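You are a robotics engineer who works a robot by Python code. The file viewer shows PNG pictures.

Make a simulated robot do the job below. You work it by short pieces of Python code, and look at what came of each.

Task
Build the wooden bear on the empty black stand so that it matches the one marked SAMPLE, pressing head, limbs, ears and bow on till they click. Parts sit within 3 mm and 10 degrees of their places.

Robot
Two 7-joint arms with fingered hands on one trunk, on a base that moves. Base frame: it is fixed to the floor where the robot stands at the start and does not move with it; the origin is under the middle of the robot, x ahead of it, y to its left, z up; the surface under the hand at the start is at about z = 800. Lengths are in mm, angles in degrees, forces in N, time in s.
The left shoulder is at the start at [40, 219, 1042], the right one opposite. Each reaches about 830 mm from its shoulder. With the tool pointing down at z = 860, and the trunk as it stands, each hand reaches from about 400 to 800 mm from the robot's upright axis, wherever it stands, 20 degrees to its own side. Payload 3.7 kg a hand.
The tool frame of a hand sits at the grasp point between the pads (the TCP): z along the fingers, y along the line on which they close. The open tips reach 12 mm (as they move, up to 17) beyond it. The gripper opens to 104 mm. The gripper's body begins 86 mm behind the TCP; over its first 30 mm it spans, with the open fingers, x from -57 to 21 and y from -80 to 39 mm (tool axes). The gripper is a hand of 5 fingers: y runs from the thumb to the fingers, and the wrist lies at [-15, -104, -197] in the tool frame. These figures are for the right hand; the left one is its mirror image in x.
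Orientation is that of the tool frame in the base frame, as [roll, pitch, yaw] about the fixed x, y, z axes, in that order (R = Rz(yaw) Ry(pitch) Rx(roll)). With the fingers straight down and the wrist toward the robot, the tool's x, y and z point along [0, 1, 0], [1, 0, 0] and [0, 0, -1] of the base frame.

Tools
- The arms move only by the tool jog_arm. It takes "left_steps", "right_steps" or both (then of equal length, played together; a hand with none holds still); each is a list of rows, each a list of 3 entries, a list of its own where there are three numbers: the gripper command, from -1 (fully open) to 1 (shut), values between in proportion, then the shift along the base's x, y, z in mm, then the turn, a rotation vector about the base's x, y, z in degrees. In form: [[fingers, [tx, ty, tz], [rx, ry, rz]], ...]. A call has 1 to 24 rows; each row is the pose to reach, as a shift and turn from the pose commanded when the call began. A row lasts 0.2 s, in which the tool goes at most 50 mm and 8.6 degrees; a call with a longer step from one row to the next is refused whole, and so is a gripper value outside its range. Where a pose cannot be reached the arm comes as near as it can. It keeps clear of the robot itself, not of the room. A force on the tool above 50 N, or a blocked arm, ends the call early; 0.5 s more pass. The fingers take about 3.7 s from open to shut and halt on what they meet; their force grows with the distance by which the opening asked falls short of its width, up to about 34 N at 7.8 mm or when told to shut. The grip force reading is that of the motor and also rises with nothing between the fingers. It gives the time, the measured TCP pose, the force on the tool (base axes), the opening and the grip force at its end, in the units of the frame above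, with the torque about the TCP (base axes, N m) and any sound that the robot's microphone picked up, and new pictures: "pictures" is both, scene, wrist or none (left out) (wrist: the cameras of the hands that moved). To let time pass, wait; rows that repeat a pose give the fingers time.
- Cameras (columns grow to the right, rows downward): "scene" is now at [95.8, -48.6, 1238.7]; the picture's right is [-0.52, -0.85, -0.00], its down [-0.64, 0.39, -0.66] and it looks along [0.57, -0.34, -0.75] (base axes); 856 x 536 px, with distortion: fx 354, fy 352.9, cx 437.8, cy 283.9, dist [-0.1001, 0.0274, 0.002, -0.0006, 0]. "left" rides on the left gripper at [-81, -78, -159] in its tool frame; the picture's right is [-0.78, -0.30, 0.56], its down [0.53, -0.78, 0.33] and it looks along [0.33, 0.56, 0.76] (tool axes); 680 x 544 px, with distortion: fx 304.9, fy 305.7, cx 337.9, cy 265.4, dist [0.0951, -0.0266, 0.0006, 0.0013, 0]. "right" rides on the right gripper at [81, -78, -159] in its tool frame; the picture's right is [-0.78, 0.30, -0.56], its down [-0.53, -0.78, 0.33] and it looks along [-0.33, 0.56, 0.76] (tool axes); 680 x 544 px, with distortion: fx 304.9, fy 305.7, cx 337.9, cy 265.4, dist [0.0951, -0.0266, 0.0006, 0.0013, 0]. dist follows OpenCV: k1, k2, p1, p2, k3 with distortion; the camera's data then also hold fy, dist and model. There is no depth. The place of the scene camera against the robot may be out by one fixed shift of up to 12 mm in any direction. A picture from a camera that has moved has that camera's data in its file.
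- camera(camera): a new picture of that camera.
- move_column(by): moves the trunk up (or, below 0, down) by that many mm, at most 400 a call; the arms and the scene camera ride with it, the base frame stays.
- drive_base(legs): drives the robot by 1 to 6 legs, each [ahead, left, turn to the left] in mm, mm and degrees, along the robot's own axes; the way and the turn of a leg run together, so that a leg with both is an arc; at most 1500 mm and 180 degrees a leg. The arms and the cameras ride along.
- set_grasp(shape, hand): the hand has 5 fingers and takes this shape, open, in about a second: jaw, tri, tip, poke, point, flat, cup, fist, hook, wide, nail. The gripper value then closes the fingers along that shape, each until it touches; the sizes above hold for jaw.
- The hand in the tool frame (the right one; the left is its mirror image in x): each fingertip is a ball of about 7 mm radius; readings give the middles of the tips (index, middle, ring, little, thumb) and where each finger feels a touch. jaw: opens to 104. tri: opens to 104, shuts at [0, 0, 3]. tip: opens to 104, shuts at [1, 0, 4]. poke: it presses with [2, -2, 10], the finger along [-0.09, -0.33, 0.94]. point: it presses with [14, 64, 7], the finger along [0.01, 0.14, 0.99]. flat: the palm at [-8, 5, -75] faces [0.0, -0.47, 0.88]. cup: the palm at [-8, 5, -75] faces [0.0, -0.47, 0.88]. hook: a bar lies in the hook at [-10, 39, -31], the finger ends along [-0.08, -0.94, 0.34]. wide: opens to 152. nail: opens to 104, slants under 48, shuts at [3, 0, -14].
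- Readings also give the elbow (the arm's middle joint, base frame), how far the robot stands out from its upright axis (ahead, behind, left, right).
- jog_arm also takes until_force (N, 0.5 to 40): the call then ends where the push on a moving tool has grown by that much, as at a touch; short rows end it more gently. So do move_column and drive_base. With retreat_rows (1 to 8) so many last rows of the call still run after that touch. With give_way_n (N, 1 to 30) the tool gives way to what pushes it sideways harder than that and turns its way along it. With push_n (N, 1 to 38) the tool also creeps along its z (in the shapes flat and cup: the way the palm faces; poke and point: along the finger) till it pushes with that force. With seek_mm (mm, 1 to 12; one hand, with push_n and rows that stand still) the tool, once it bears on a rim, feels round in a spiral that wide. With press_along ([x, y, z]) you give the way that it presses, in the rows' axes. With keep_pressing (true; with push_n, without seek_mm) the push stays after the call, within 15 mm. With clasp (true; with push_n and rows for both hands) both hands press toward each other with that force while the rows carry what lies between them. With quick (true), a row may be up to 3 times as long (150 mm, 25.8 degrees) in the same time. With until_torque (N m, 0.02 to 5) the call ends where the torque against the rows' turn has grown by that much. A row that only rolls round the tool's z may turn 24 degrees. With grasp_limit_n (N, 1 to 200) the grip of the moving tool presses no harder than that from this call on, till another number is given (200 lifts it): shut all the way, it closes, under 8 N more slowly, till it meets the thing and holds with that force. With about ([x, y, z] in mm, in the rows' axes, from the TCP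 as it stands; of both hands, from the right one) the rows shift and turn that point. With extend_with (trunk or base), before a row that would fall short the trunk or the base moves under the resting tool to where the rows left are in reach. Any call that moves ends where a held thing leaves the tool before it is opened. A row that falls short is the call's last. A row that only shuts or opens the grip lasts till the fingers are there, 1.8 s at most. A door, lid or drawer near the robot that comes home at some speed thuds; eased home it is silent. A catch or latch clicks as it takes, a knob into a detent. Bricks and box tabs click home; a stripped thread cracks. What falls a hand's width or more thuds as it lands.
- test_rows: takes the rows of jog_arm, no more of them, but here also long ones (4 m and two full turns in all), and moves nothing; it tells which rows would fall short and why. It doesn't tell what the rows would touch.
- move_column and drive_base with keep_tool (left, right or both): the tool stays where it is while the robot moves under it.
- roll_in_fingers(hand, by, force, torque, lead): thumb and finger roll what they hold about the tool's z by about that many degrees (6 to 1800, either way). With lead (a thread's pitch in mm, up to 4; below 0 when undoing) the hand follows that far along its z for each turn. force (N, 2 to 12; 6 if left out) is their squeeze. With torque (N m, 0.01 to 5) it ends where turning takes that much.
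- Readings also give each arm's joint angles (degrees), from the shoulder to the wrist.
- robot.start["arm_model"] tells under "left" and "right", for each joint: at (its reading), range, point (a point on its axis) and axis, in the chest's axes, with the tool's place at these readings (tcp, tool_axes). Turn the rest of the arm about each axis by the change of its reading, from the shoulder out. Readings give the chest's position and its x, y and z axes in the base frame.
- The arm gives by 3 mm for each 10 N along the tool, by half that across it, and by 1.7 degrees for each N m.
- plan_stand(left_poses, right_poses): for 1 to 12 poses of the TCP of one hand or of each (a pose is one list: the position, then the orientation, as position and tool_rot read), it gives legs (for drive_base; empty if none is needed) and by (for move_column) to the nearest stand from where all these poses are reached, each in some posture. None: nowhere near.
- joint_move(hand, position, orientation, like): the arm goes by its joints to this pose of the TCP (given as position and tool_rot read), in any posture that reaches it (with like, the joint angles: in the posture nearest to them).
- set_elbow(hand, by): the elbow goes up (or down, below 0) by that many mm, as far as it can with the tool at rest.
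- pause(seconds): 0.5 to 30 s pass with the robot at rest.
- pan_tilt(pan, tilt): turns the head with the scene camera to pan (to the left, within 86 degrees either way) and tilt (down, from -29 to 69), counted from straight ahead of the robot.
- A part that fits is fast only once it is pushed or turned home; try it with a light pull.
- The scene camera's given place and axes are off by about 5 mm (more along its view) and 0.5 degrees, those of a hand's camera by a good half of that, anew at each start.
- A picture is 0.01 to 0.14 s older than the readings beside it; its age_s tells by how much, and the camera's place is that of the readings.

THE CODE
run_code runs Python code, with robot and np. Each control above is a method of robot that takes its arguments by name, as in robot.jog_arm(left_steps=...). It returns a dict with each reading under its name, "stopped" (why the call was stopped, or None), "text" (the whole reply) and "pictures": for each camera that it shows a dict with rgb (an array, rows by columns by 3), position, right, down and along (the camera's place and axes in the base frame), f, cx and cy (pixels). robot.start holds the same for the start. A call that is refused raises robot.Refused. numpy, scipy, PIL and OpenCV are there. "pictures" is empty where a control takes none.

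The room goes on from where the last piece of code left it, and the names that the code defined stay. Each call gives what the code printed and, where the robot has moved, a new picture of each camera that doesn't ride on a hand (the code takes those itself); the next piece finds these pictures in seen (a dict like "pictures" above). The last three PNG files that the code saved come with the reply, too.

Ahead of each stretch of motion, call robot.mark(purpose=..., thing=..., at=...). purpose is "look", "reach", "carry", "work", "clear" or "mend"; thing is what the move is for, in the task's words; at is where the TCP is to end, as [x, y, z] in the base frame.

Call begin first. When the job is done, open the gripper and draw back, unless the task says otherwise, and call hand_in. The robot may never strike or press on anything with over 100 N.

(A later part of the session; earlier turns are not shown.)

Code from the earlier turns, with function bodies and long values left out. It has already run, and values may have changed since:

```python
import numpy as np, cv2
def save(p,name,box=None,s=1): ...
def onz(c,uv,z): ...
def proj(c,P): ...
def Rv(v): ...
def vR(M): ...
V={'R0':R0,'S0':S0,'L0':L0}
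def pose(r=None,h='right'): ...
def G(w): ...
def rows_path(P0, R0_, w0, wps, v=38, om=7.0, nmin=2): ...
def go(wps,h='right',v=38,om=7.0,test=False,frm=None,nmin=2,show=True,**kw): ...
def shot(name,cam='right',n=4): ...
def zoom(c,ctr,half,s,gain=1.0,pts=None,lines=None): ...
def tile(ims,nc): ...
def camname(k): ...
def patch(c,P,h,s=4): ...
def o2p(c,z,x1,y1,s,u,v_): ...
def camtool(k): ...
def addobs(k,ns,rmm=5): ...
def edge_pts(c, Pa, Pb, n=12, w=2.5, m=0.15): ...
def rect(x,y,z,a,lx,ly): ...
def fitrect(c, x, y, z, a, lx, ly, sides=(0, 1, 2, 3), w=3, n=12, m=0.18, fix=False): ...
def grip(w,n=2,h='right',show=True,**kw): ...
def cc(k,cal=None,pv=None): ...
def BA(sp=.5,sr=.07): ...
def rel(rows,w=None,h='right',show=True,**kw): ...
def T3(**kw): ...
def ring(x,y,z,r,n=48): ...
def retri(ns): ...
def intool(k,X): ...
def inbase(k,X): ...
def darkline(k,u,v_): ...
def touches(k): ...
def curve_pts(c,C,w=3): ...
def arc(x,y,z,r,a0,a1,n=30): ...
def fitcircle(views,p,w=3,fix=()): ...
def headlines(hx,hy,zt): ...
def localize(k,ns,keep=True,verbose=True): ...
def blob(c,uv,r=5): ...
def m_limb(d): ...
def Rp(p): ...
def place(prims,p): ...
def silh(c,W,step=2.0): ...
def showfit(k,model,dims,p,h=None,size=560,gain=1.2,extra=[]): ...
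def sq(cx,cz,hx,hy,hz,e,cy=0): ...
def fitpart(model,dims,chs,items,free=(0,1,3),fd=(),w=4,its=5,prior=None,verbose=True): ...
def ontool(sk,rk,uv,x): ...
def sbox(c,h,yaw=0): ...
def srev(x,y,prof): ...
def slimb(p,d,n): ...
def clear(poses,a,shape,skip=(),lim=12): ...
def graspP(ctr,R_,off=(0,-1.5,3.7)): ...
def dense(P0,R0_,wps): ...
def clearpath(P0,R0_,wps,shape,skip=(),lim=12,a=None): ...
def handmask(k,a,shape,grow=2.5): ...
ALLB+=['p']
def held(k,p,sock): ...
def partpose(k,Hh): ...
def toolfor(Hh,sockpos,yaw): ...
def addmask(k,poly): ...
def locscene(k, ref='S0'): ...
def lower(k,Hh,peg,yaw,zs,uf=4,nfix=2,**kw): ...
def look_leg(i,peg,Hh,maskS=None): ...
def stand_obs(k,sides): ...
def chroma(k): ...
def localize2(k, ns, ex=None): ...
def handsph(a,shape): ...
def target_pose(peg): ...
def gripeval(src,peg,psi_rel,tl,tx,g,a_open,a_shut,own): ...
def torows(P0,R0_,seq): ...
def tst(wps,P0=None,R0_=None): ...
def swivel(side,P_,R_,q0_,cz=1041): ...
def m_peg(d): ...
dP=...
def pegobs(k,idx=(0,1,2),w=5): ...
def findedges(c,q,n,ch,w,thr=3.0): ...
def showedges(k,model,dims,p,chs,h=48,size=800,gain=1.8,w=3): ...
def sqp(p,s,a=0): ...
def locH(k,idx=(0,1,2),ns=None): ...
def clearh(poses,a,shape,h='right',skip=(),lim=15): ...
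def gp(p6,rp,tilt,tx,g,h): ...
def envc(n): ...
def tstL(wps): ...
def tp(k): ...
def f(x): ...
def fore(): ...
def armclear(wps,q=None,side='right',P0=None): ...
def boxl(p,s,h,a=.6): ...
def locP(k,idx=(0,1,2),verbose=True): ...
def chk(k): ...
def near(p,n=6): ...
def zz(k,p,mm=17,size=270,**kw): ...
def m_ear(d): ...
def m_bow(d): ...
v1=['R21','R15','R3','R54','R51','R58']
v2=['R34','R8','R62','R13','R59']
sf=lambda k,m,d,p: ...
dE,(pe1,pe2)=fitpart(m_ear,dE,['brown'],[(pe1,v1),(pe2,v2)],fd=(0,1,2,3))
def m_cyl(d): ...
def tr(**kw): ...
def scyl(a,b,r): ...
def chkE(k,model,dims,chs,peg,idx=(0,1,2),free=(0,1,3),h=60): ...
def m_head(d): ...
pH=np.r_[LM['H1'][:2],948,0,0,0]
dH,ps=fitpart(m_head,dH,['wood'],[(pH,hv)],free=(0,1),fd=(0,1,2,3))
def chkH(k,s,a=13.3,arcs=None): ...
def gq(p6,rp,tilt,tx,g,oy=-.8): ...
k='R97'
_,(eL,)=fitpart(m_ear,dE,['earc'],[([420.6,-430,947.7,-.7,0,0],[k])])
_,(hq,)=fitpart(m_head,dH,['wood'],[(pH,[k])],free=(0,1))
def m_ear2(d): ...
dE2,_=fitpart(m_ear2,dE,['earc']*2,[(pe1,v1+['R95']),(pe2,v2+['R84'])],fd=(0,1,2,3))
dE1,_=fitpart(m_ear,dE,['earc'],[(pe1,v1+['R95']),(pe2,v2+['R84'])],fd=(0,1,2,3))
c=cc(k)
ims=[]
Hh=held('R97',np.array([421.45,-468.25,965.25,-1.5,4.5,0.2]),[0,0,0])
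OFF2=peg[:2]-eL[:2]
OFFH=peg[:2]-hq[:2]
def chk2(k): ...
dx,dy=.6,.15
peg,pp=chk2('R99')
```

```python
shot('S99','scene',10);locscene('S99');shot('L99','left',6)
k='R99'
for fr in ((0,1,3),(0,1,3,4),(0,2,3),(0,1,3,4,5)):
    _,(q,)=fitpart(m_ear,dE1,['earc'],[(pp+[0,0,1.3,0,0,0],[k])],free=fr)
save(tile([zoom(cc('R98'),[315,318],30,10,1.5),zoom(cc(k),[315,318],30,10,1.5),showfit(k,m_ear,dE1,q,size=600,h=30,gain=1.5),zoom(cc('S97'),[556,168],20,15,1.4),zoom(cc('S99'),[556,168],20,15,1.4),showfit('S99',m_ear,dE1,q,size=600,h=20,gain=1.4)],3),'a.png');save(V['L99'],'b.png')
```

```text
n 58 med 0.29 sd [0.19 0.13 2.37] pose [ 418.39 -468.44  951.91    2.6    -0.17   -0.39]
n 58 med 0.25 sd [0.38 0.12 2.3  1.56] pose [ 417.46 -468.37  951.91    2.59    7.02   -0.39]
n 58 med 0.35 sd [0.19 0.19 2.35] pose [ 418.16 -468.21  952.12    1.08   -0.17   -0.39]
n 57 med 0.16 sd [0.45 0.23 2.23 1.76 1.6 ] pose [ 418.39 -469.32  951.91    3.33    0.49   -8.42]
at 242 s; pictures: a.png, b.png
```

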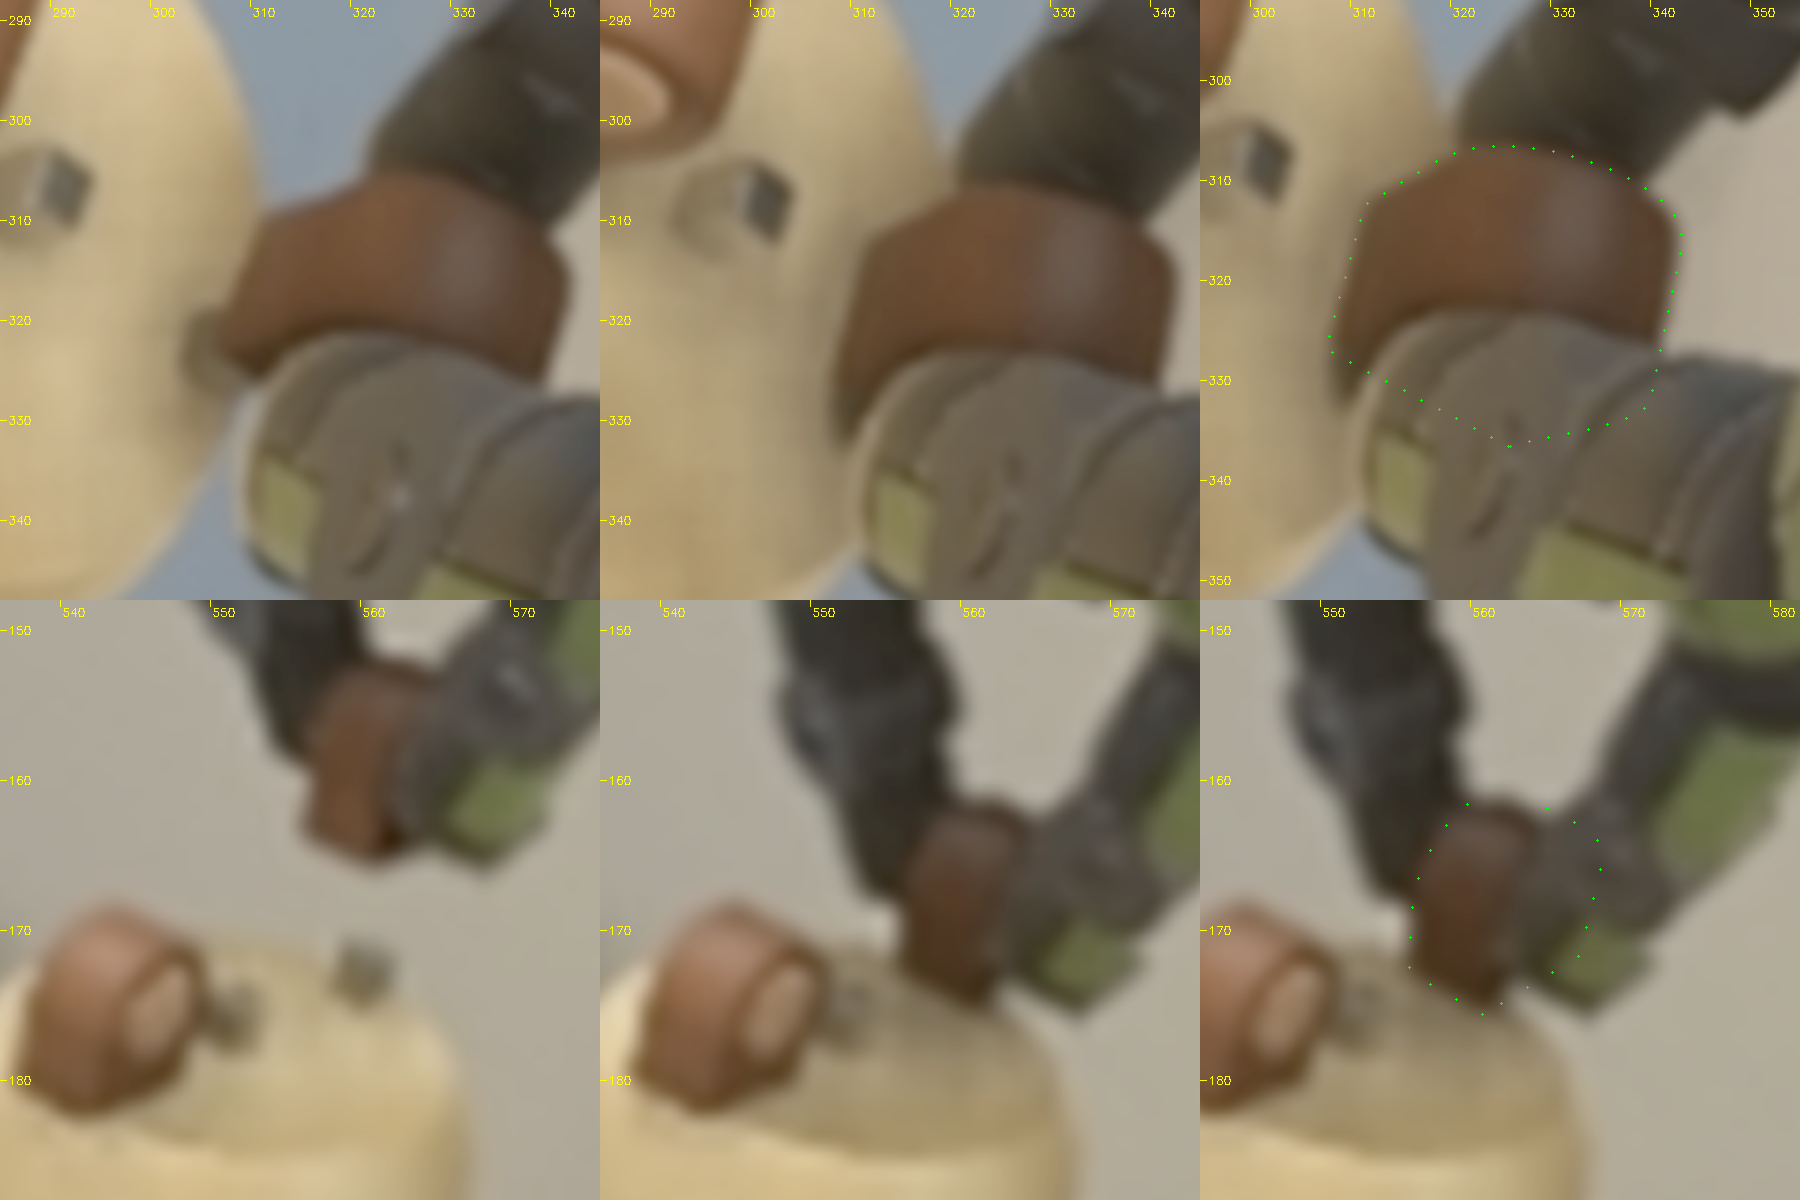

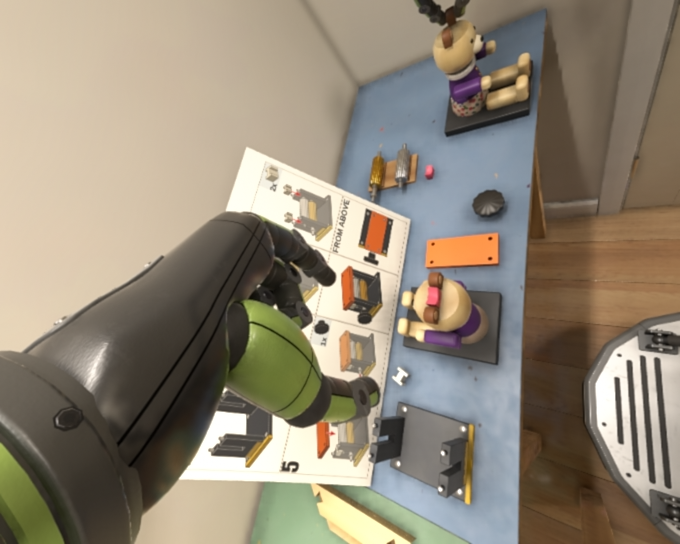

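```python
robot.mark(purpose='mend',thing='second ear',at=(pose()[0]+[0,-2,1.5]).round().tolist())
Hh=held('R99',q,[0,0,0]);Pt,Rtt=tp('R99');s0=q[:3]
def about(s0,d,rv,n=3):
    return [list(s0+np.array(d)*f-Rv(np.array(rv)*f)@(s0-Pt)-Pt)+list(np.array(rv)*f) for f in np.linspace(1/n,1,n)]
r=rel(about(s0,[.3,.2,2.0],[6.5,0,0]))
shot('R100',n=6);peg,pp=chk2('R100')
def full(k,pp):
    for fr in ((0,1,3),(0,1,3,4,5)): _,(q,)=fitpart(m_ear,dE1,['earc'],[(pp,[k])],free=fr)
    s='S'+k[1:];shot(s,'scene',8);locscene(s)
    save(tile([zoom(cc(k),[315,318],30,10,1.5),showfit(k,m_ear,dE1,q,size=600,h=30,gain=1.5),zoom(cc(s),[556,168],20,15,1.4)],3),'a.png');return q
q=full('R100',pp-[0,0,1,0,0,0])
```

```text
t: 243.6
right_position: [419.9, -471.5, 966.3]
right_tool_rot: [175.2, 5.7, 89.4]
right_wrist_force: [0.4, -0.1, 2.6]
right_wrist_torque: [-0.02, 0.01, 0.03]
right_finger_gap: 4.3
right_gripper_force: 10.1
right_shape: tip
right_fingertips: [[1.1, 9.2, 3.1], [-7.5, -1.8, -58.8], [-25.7, -4.6, -64.3], [-37.4, -5.3, -71.5], [1.4, -12.2, 2.9]]
right_touch: [[0.9, 4.8, 4.0], -, -, -, [0.9, -7.1, 3.2]]
right_joint angles: [139.2, 94.0, -114.0, 112.2, 78.4, -76.4, 16.8]
right_elbow: [42.8, -536.0, 1033.9]
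right joints allow a turn about the tool's z of: [160.0, -150.0]
stands out: [456.0, 408.0, 426.0, 599.0]
chest position: [-0.3, -1.9, 1040.8]
--
n 90 med 0.18 sd [0.07 0.07 0.96] pose [ 419.73 -431.18  947.7     3.15    0.      0.  ]
n 63 med 0.4 sd [0.17 0.12] pose [ 419.36 -449.65  948.      0.      0.      0.  ]
n 28 med 0.15 sd [0.13 0.13] pose [ 418.83 -449.78  947.68    0.      0.      0.  ]
[[ 419.03 -469.11]
 [ 419.03 -468.94]
 [ 418.58 -469.  ]] part [ 418.85 -469.42  952.3     3.45    0.24   -1.48] off [-0.03 -0.41]
n 58 med 0.29 sd [0.28 0.11 1.22] pose [ 419.52 -468.52  952.3     3.45   -2.03   -1.48]
n 57 med 0.24 sd [0.15 0.11 1.87] pose [ 419.25 -468.98  951.3    -4.56    0.24   -1.48]
n 57 med 0.19 sd [0.39 0.26 2.3  1.86 1.89] pose [ 418.84 -468.42  951.3    -5.28    2.45    3.26]
at 244 s; pictures: scene, a.png
```

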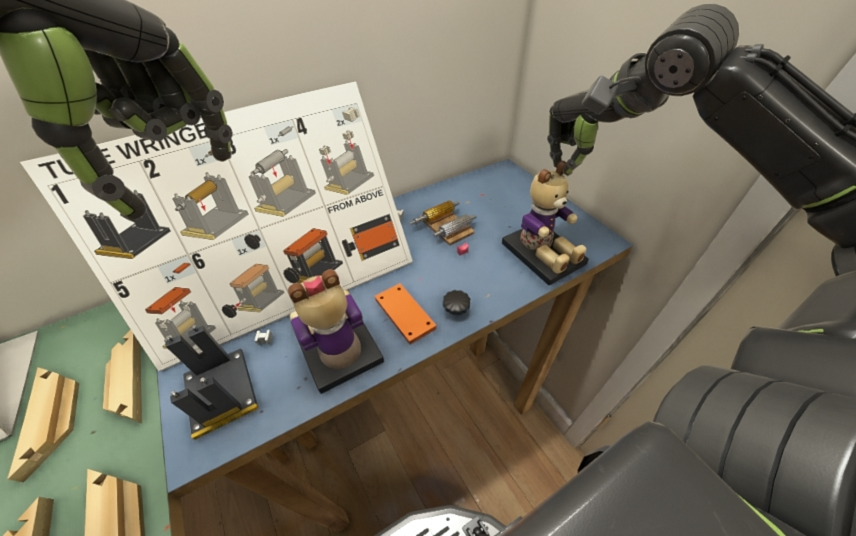

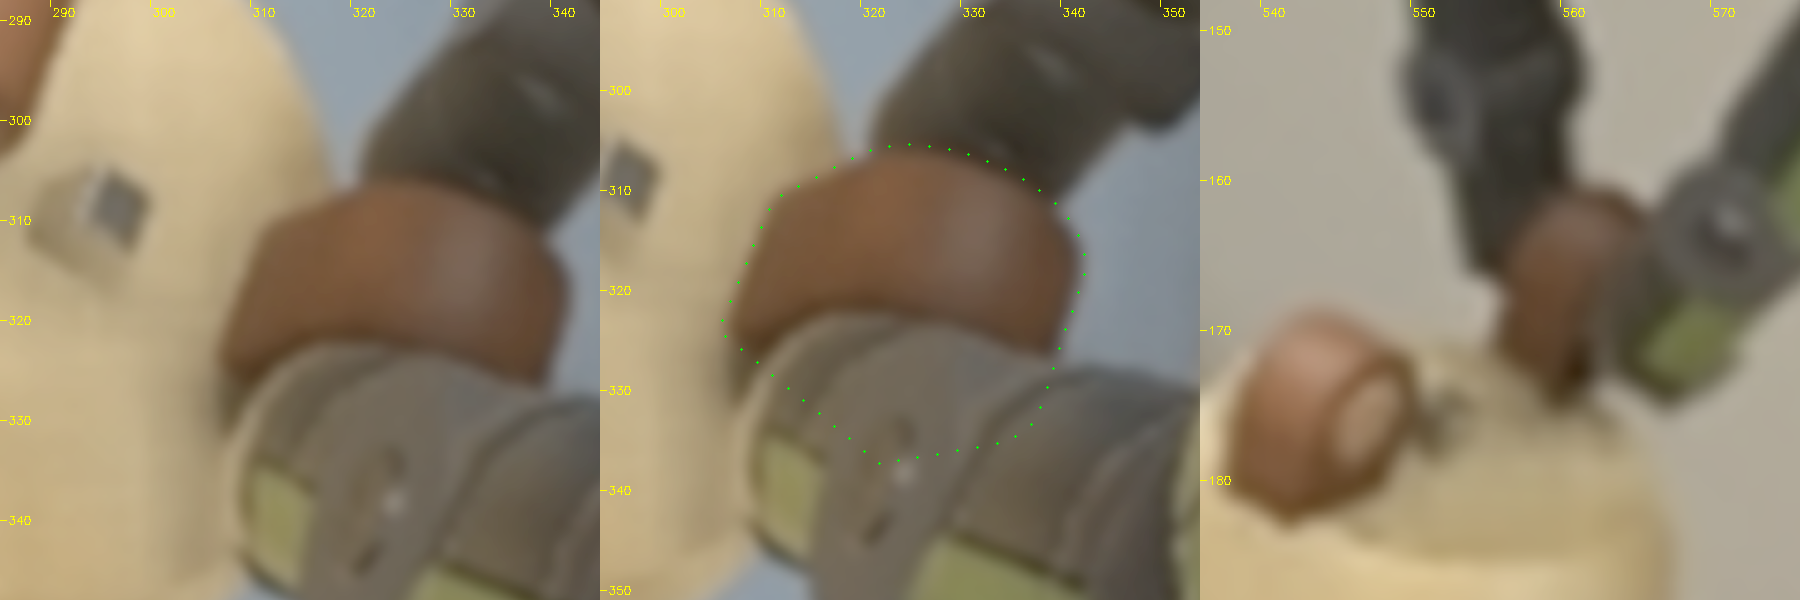

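```python
Pt,Rtt=tp('R100');s0=np.array([419.0,-468.6,952])
r=rel(about(s0,[.8,-.5,4.0],[-4.5,0,0]))
shot('R101',n=8)
Hh=held('R97',np.array([421.45,-468.25,965.25,-1.5,4.5,0.2]),[0,0,0]);peg,pp=chk2('R101');q=full('R101',pp)
save(tile([zoom(cc(k_),[322,318],25,12,1.5) for k_ in ('R97','R98','R101')],3),'b.png')
```

```text
t: 244.5
right_position: [422.5, -470.6, 969.7]
right_tool_rot: [175.0, 10.3, 89.4]
right_wrist_force: [0.6, 0.3, -0.7]
right_wrist_torque: [0.01, -0.04, 0.02]
right_finger_gap: 4.3
right_gripper_force: 10.2
right_shape: tip
right_fingertips: [[1.1, 9.2, 3.1], [-7.5, -1.8, -58.8], [-25.7, -4.6, -64.3], [-37.4, -5.3, -71.5], [1.4, -12.2, 2.9]]
right_touch: [[1.0, 3.9, 4.1], -, -, -, [0.5, -7.3, 3.0]]
right_joint angles: [138.6, 92.7, -113.6, 114.1, 74.7, -77.6, 17.7]
right_elbow: [46.1, -538.0, 1038.1]
right joints allow a turn about the tool's z of: [150.0, -150.0]
stands out: [458.0, 408.0, 426.0, 600.0]
chest position: [-0.1, -1.9, 1040.7]
--
n 91 med 0.13 sd [0.07 0.07 0.84] pose [ 419.67 -431.36  947.7     2.93    0.      0.  ]
n 67 med 0.41 sd [0.14 0.11] pose [ 420.01 -450.14  948.      0.      0.      0.  ]
n 28 med 0.14 sd [0.13 0.13] pose [ 418.75 -449.96  947.68    0.      0.      0.  ]
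[[ 418.97 -469.29]
 [ 419.69 -469.43]
 [ 418.5  -469.18]] part [ 421.69 -469.2   955.29   -0.54   -0.15    1.88] off [2.64 0.1 ]
n 58 med 0.23 sd [0.31 0.11 1.41] pose [ 420.89 -468.57  955.29   -0.54    0.39    1.88]
n 57 med 0.28 sd [0.17 0.12 2.3 ] pose [ 420.72 -468.5   955.29   -5.99   -0.15    1.88]
n 57 med 0.18 sd [0.37 0.4  3.68 3.04 2.9 ] pose [ 419.08 -466.75  955.29  -10.62   10.88   13.14]
at 245 s; pictures: scene, a.png, b.png
```

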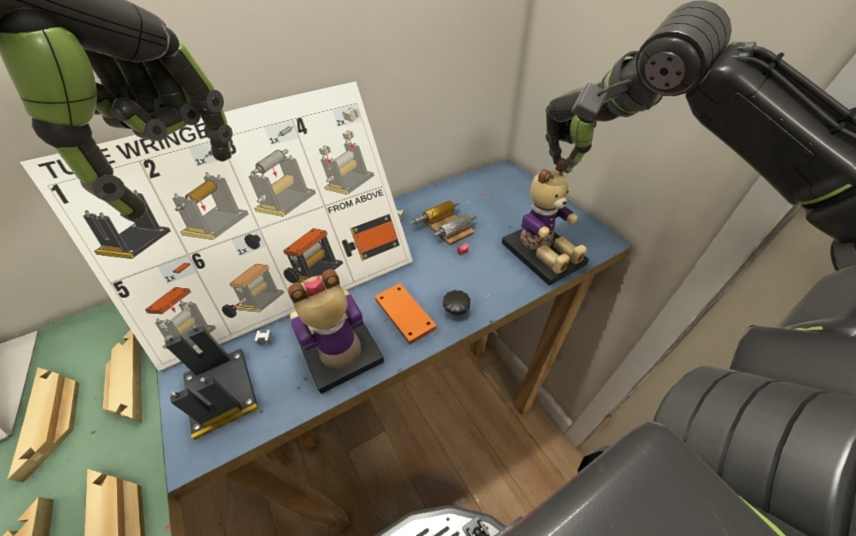

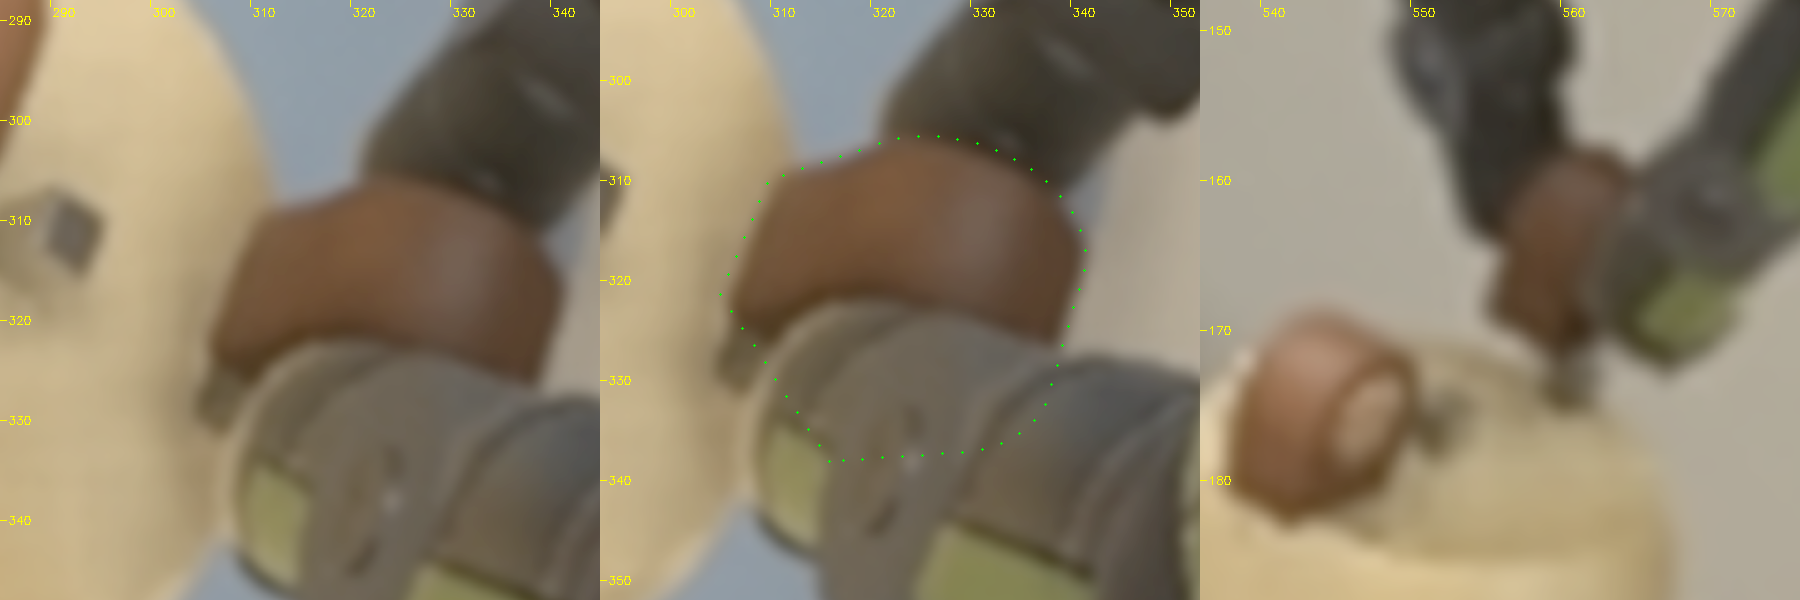

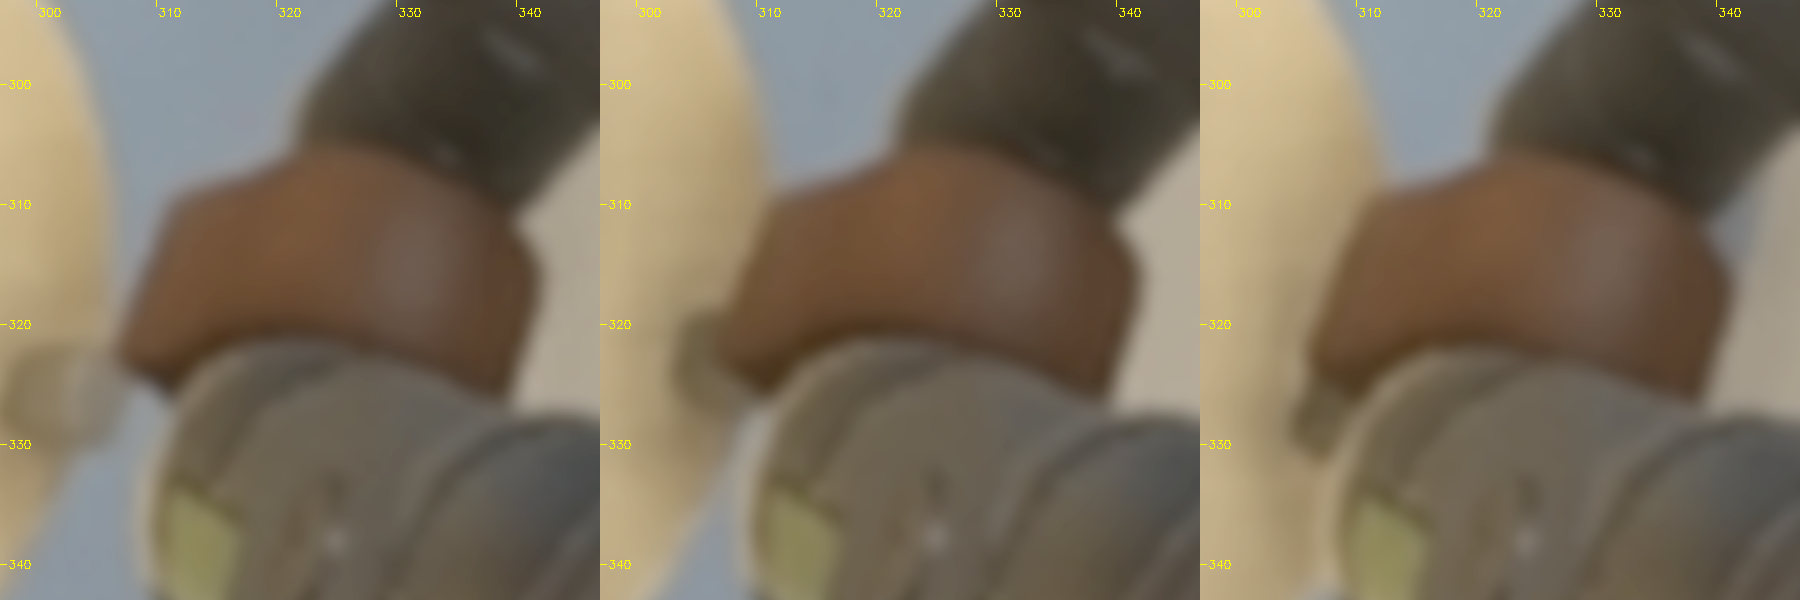

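```python
for k_,uv in (('R97',(296.4,328)),('R98',(302.7,325.2)),('R101',(304.4,330))):
    print(k_,onz(cc(k_),np.array(uv),947.7)+[2.1,-2.1,0],stand_obs(k_,(2,3))[0][:3])
_,(q,)=fitpart(m_ear,dE1,['earc'],[(pp+[0,0,0,-1.5,0,.7],['R101'])],free=(0,1))
_,(q98,)=fitpart(m_ear,dE1,['earc'],[(partpose('R98',Hh),['R98'])],free=(0,1));print(partpose('R98',Hh))
c=cc('R101');cs=cc('S101');pg=np.array([418.7,-469.15,953.8])
save(tile([zoom(c,pg,15,20,1.4,lines=boxl(pg,4.6,6.1,-.7)),zoom(c,[418.8,-450,951],15,20,1.2,lines=boxl([418.75,-449.96,953.8],4.6,6.1,-.7)),zoom(cs,pg,15,20,1.3,lines=boxl(pg,4.6,6.1,-.7)+[place([np.array([[5,7.4,0],[-5,7.4,0],[-5,-7.4,0]])],q)[0]])],3),'a.png')
```

```text
R97 [ 420.25 -468.86  947.7 ] [ 395.67 -447.4     0.43]
R98 [ 419.88 -469.    947.7 ] [ 397.04 -447.3     0.44]
R101 [ 418.5  -469.28  947.7 ] [ 396.77 -447.64    0.46]
n 57 med 0.23 sd [0.12 0.11] pose [ 420.99 -468.51  955.29   -2.04   -0.15    2.58]
n 59 med 0.29 sd [0.13 0.11] pose [ 419.31 -469.06  958.02   -0.65   -0.01   -0.26]
[ 419.48 -469.27  958.02   -0.65   -0.01   -0.26]
at 245 s; pictures: a.png
```

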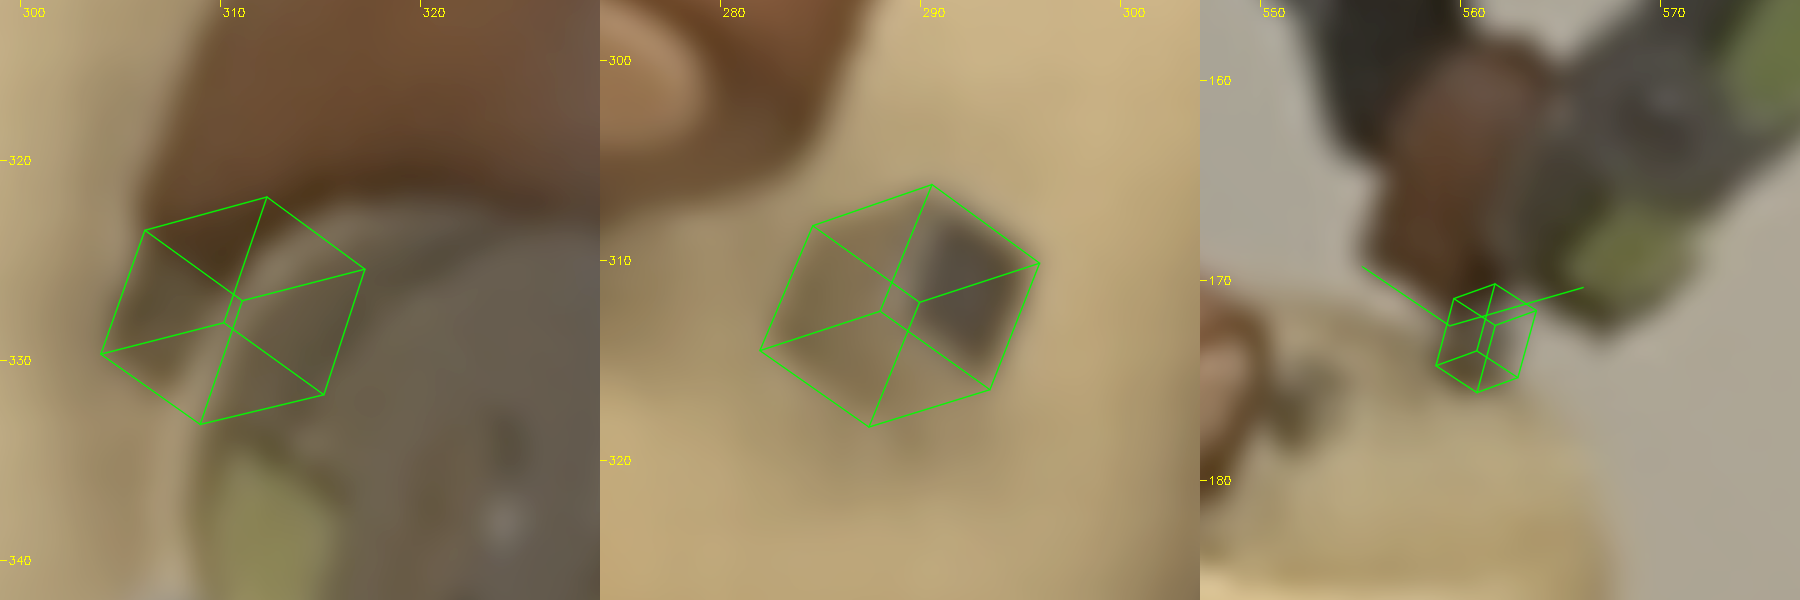

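```python
Hh=held('R101',q,[0,0,0]);DZ=-1.3
def pegfrom(k,pg):
    c=cc(k);return onz(c,proj(c,np.r_[pg[:2],953.8]),953.8+DZ)
pg2=pegfrom('R101',[418.6,-469.25]);print(pg2)
r=lower('R101',Hh,pg2,-.7,[955,954.7,954.4],uf=3,nfix=2)
def chk3(k):
    localize(k,ALLB,verbose=False);handmask(k,10,'tip',grow=0)
    _,(e,)=fitpart(m_ear,dE,['earc'],[(eL,[k])]);_,(p1,)=fitpart(m_peg,dP,['metal'],[(np.r_[e[:2]+[-.8,-18.6],947.68,0,0,0],[k])],free=(0,1),w=3)
    pg=np.array([e[:2]+[-1.07,-37.89],p1[:2]+[-.15,-19.29]]);pp=partpose(k,Hh);_,(q,)=fitpart(m_ear,dE1,['earc'],[(pp,[k])],free=(0,1));p2=pegfrom(k,pg.mean(0))
    print(pg,'peg',p2,'pred',pp,'off',q[:3]-p2)
    s='S'+k[1:];shot(s,'scene',8);locscene(s)
    save(tile([zoom(cc(k),[315,318],30,10,1.5),showfit(k,m_ear,dE1,pp,size=600,h=30,gain=1.5),zoom(cc(s),[556,168],20,15,1.4)],3),'a.png');return q,p2
shot('R102',n=8);q,p2=chk3('R102')
```

```text
[ 419.36 -470.17  952.5 ]
shift [-1.63 -1.66] turn [-2.58  0.22  1.34]
t: 245.6
right_position: [419.1, -471.6, 969.1]
right_tool_rot: [175.4, 13.0, 90.7]
right_wrist_force: [-1.1, 0.7, 0.5]
right_wrist_torque: [-0.01, -0.01, -0.02]
right_finger_gap: 4.6
right_gripper_force: 9.9
right_shape: tip
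right_fingertips: [[1.1, 9.2, 3.1], [-7.5, -1.8, -58.8], [-25.7, -4.6, -64.3], [-37.4, -5.3, -71.5], [1.4, -12.2, 2.9]]
right_touch: [[0.7, 3.5, 4.2], -, -, -, [1.1, -6.2, 3.1]]
right_joint angles: [138.3, 92.9, -113.3, 115.2, 73.4, -78.2, 16.3]
right_elbow: [47.8, -538.6, 1037.7]
right joints allow a turn about the tool's z of: [150.0, -160.0]
stands out: [455.0, 408.0, 425.0, 601.0]
chest position: [-0.1, -2.0, 1040.7]
--
n 90 med 0.13 sd [0.07 0.07 0.87] pose [ 419.92 -430.87  947.7     2.65    0.      0.  ]
n 31 med 0.21 sd [0.14 0.13] pose [ 418.87 -449.47  947.68    0.      0.      0.  ]
n 59 med 0.25 sd [0.13 0.12] pose [ 418.26 -470.45  954.38   -0.95    0.14   -0.1 ]
[[ 418.85 -468.76]
 [ 418.72 -468.76]] peg [ 419.6  -469.74  952.5 ] pred [ 418.71 -470.29  954.38   -0.95    0.14   -0.1 ] off [-1.35 -0.71  1.88]
at 246 s; pictures: scene, a.png
```

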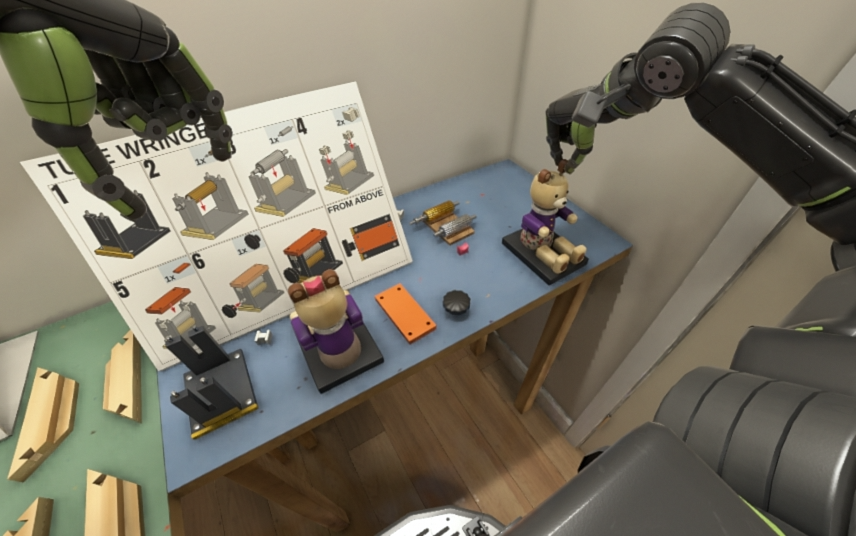

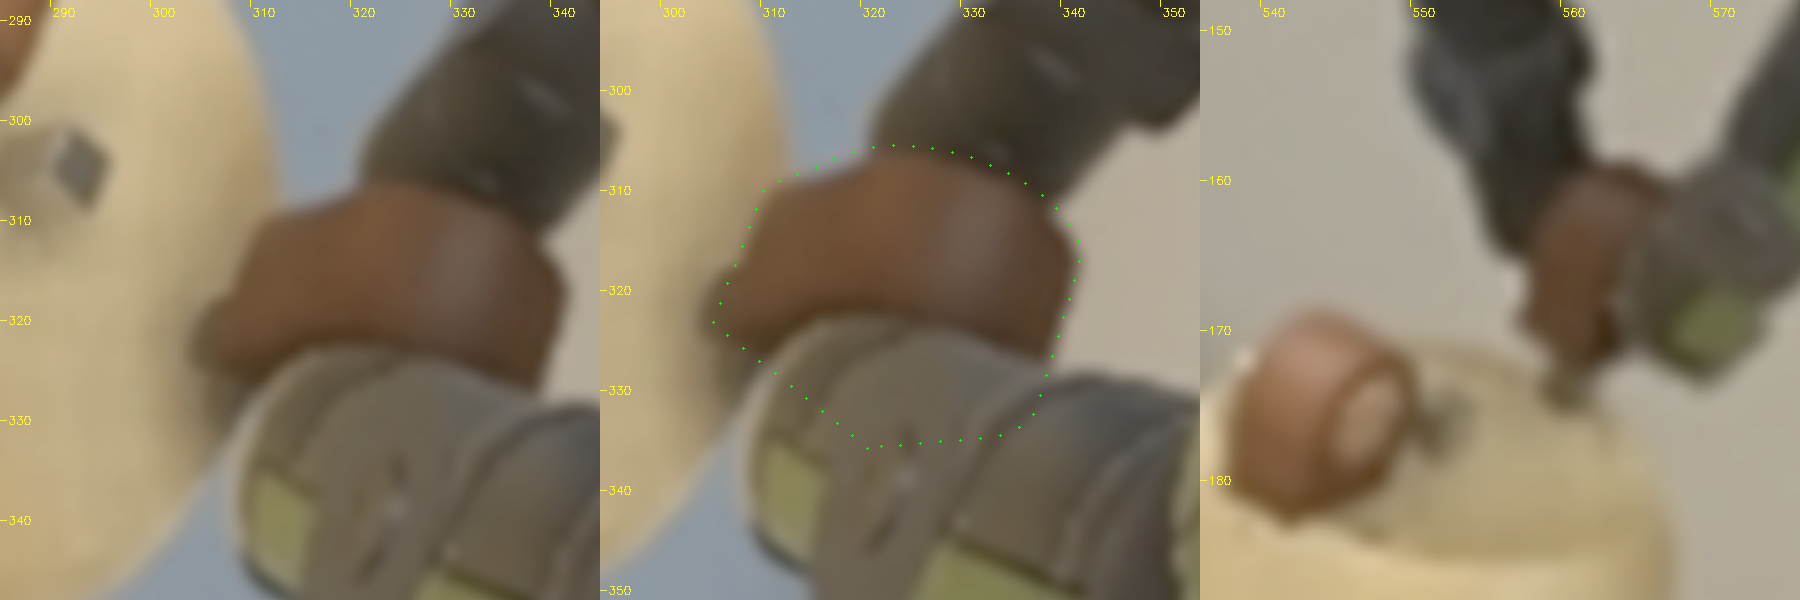

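```python
r=rel([[.8,.35,-.5],[.8,.35,-1.0]],until_force=3,show=False);print(r['right_position'],r['right_wrist_force'])
shot('R103',n=8);q,p2=chk3('R103')
```

```text
[421.4, -470.5, 966.4] [-0.1, 0.3, 0.0]
n 90 med 0.12 sd [0.07 0.07 0.88] pose [ 419.84 -431.18  947.7     2.92    0.      0.  ]
n 31 med 0.15 sd [0.14 0.13] pose [ 418.77 -449.69  947.68    0.      0.      0.  ]
n 57 med 0.22 sd [0.13 0.11] pose [ 418.81 -470.53  952.84   -0.98    0.17   -0.  ]
[[ 418.77 -469.07]
 [ 418.62 -468.98]] peg [ 419.52 -470.02  952.5 ] pred [ 419.24 -470.27  952.84   -0.98    0.17   -0.  ] off [-0.71 -0.52  0.34]
at 246 s; pictures: scene, a.png
```

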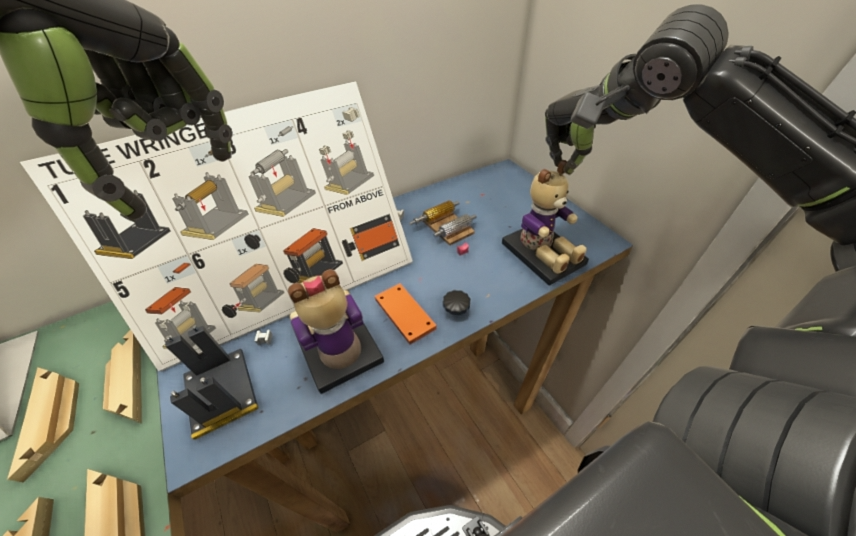

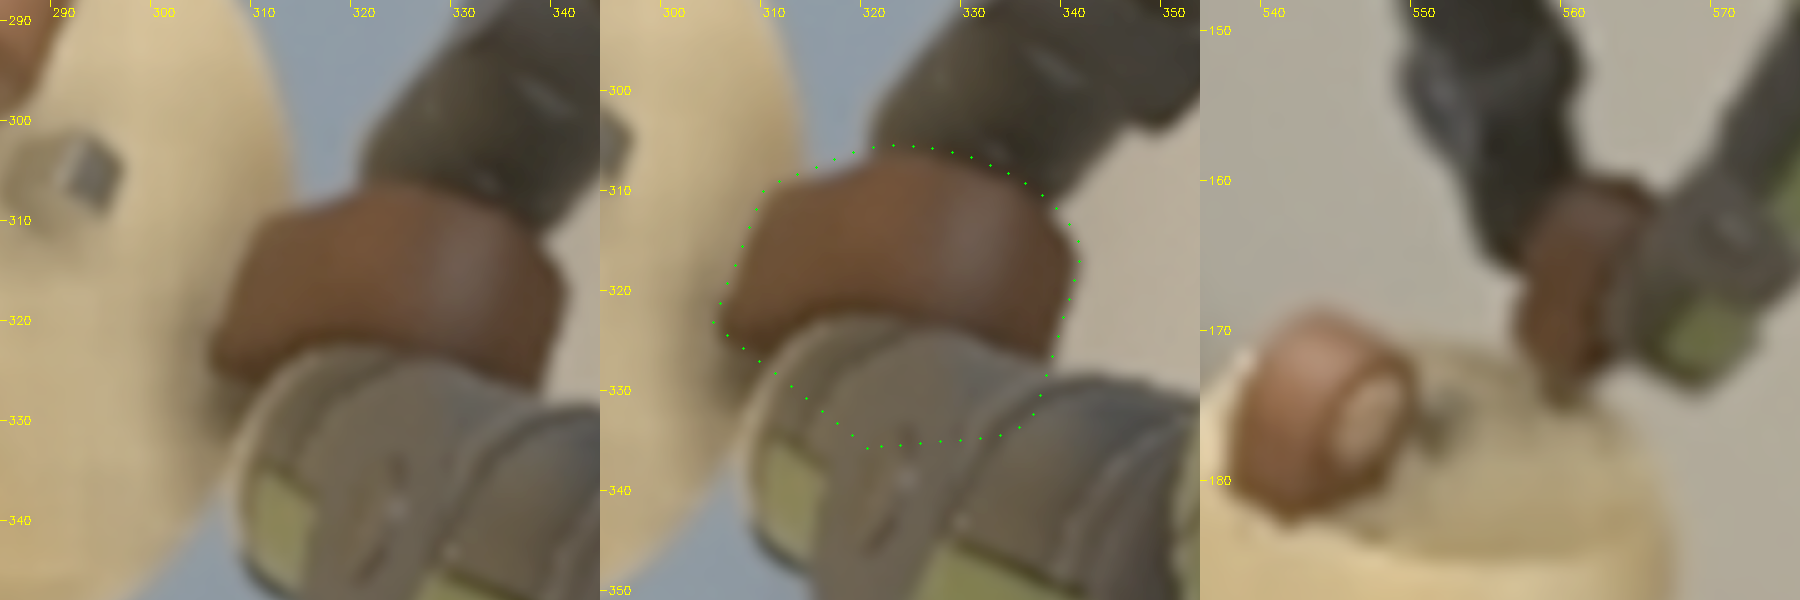

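```python
robot.mark(purpose='work',thing='second ear',at=(pose()[0]+[0,0,-6.5]).round().tolist())
dx,dy=.6,.35
r=rel([[dx,dy,z] for z in (0,-.4,-1.2,-2.2,-3.2,-4.2)],until_force=2.6)
shot('R104',n=8);q,p2=chk3('R104')
```

```text
t: 247.8
right_position: [421.7, -470.8, 962.6]
right_tool_rot: [175.3, 13.0, 90.7]
right_wrist_force: [-0.3, -0.5, -0.4]
right_wrist_torque: [0.01, 0.01, -0.01]
right_finger_gap: 4.7
right_gripper_force: 10.3
right_shape: tip
right_fingertips: [[1.1, 9.2, 3.1], [-7.5, -1.8, -58.8], [-25.7, -4.6, -64.3], [-37.4, -5.3, -71.5], [1.4, -12.2, 2.9]]
right_touch: [[1.3, 3.9, 4.0], -, -, -, [1.3, -7.0, 3.1]]
right_joint angles: [137.4, 93.0, -113.6, 115.5, 72.7, -77.2, 16.8]
right_elbow: [50.1, -538.5, 1035.8]
right joints allow a turn about the tool's z of: [150.0, -180.0]
stands out: [457.0, 408.0, 425.0, 601.0]
chest position: [-0.1, -2.0, 1040.7]
--
n 90 med 0.1 sd [0.07 0.07 0.86] pose [ 419.59 -430.68  947.7     2.7     0.      0.  ]
n 29 med 0.1 sd [0.14 0.13] pose [ 418.64 -449.28  947.68    0.      0.      0.  ]
n 57 med 0.21 sd [0.13 0.11] pose [ 419.87 -469.92  948.35   -0.89    0.05    0.13]
[[ 418.52 -468.57]
 [ 418.49 -468.57]] peg [ 419.35 -469.59  952.5 ] pred [ 420.28 -469.51  948.35   -0.89    0.05    0.13] off [ 0.53 -0.33 -4.15]
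at 248 s; pictures: scene, a.png
```

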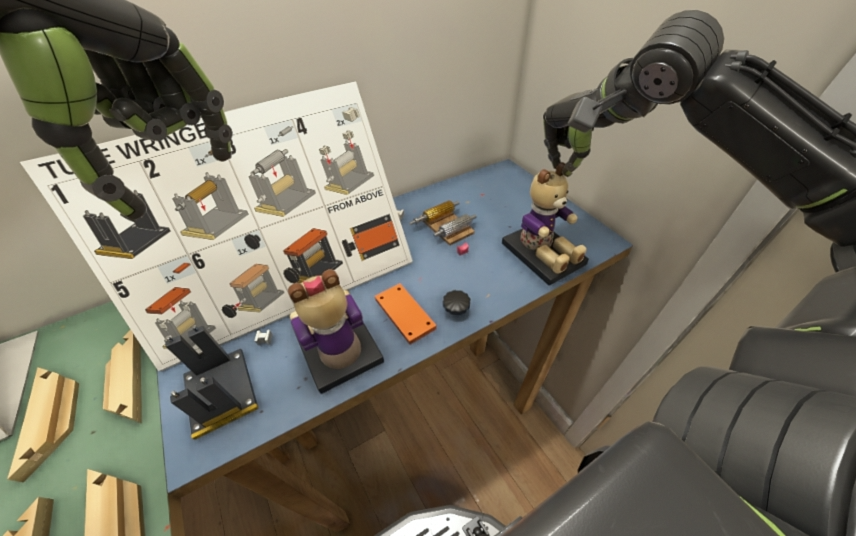

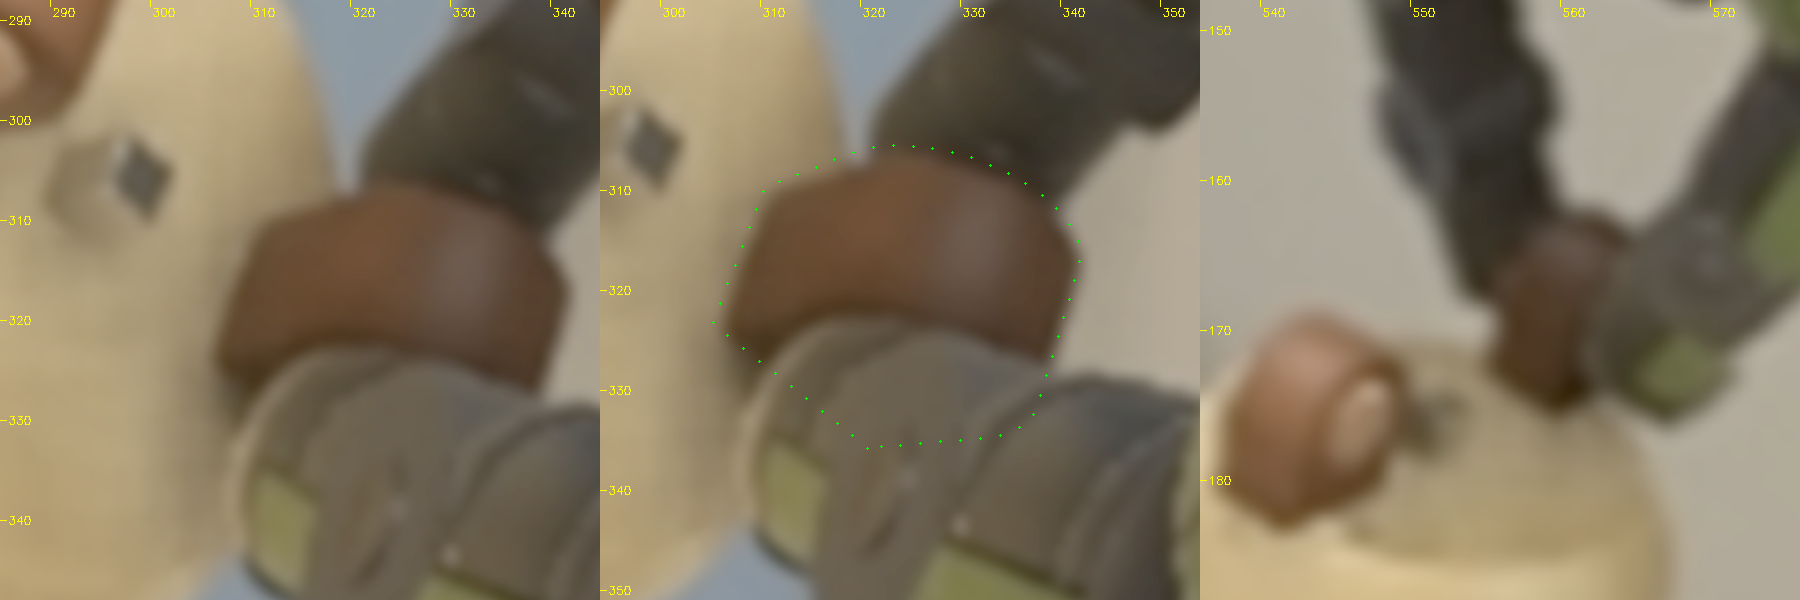

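```python
r=rel([[.2,0,z] for z in (-1,-2,-3,-4,-5,-6,-6.8,-6.8)],until_force=6)
shot('R105',n=6);q,p2=chk3('R105')
```

```text
t: 249.6
right_position: [421.1, -470.8, 958.9]
right_tool_rot: [175.1, 13.0, 90.6]
right_wrist_force: [-0.2, -2.5, 6.7]
right_wrist_torque: [0.0, 0.03, -0.01]
right_finger_gap: 4.9
right_gripper_force: 10.1
right_shape: tip
right_fingertips: [[1.1, 9.2, 3.1], [-7.5, -1.8, -58.8], [-25.7, -4.6, -64.3], [-37.4, -5.3, -71.5], [0.6, -11.4, 2.9]]
right_touch: [[1.0, 3.3, 3.5], -, -, -, [-0.2, -7.1, 2.4]]
right_joint angles: [136.9, 93.4, -113.7, 115.9, 72.2, -76.6, 16.9]
right_elbow: [45.8, -534.5, 1036.1]
right joints allow a turn about the tool's z of: [150.0, -180.0]
stands out: [456.0, 408.0, 426.0, 601.0]
chest position: [-0.5, -1.8, 1040.8]
heard: snap
--
n 90 med 0.15 sd [0.07 0.07 0.87] pose [ 419.42 -430.99  947.7     3.63    0.      0.  ]
n 29 med 0.15 sd [0.14 0.13] pose [ 418.55 -449.53  947.68    0.      0.      0.  ]
n 57 med 0.2 sd [0.13 0.1 ] pose [ 420.24 -471.12  945.26   -0.97    0.     -0.07]
[[ 418.35 -468.88]
 [ 418.4  -468.82]] peg [ 419.24 -469.91  952.5 ] pred [ 419.98 -469.69  945.26   -0.97    0.     -0.07] off [ 1.   -1.21 -7.24]
at 250 s; pictures: scene, a.png
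```

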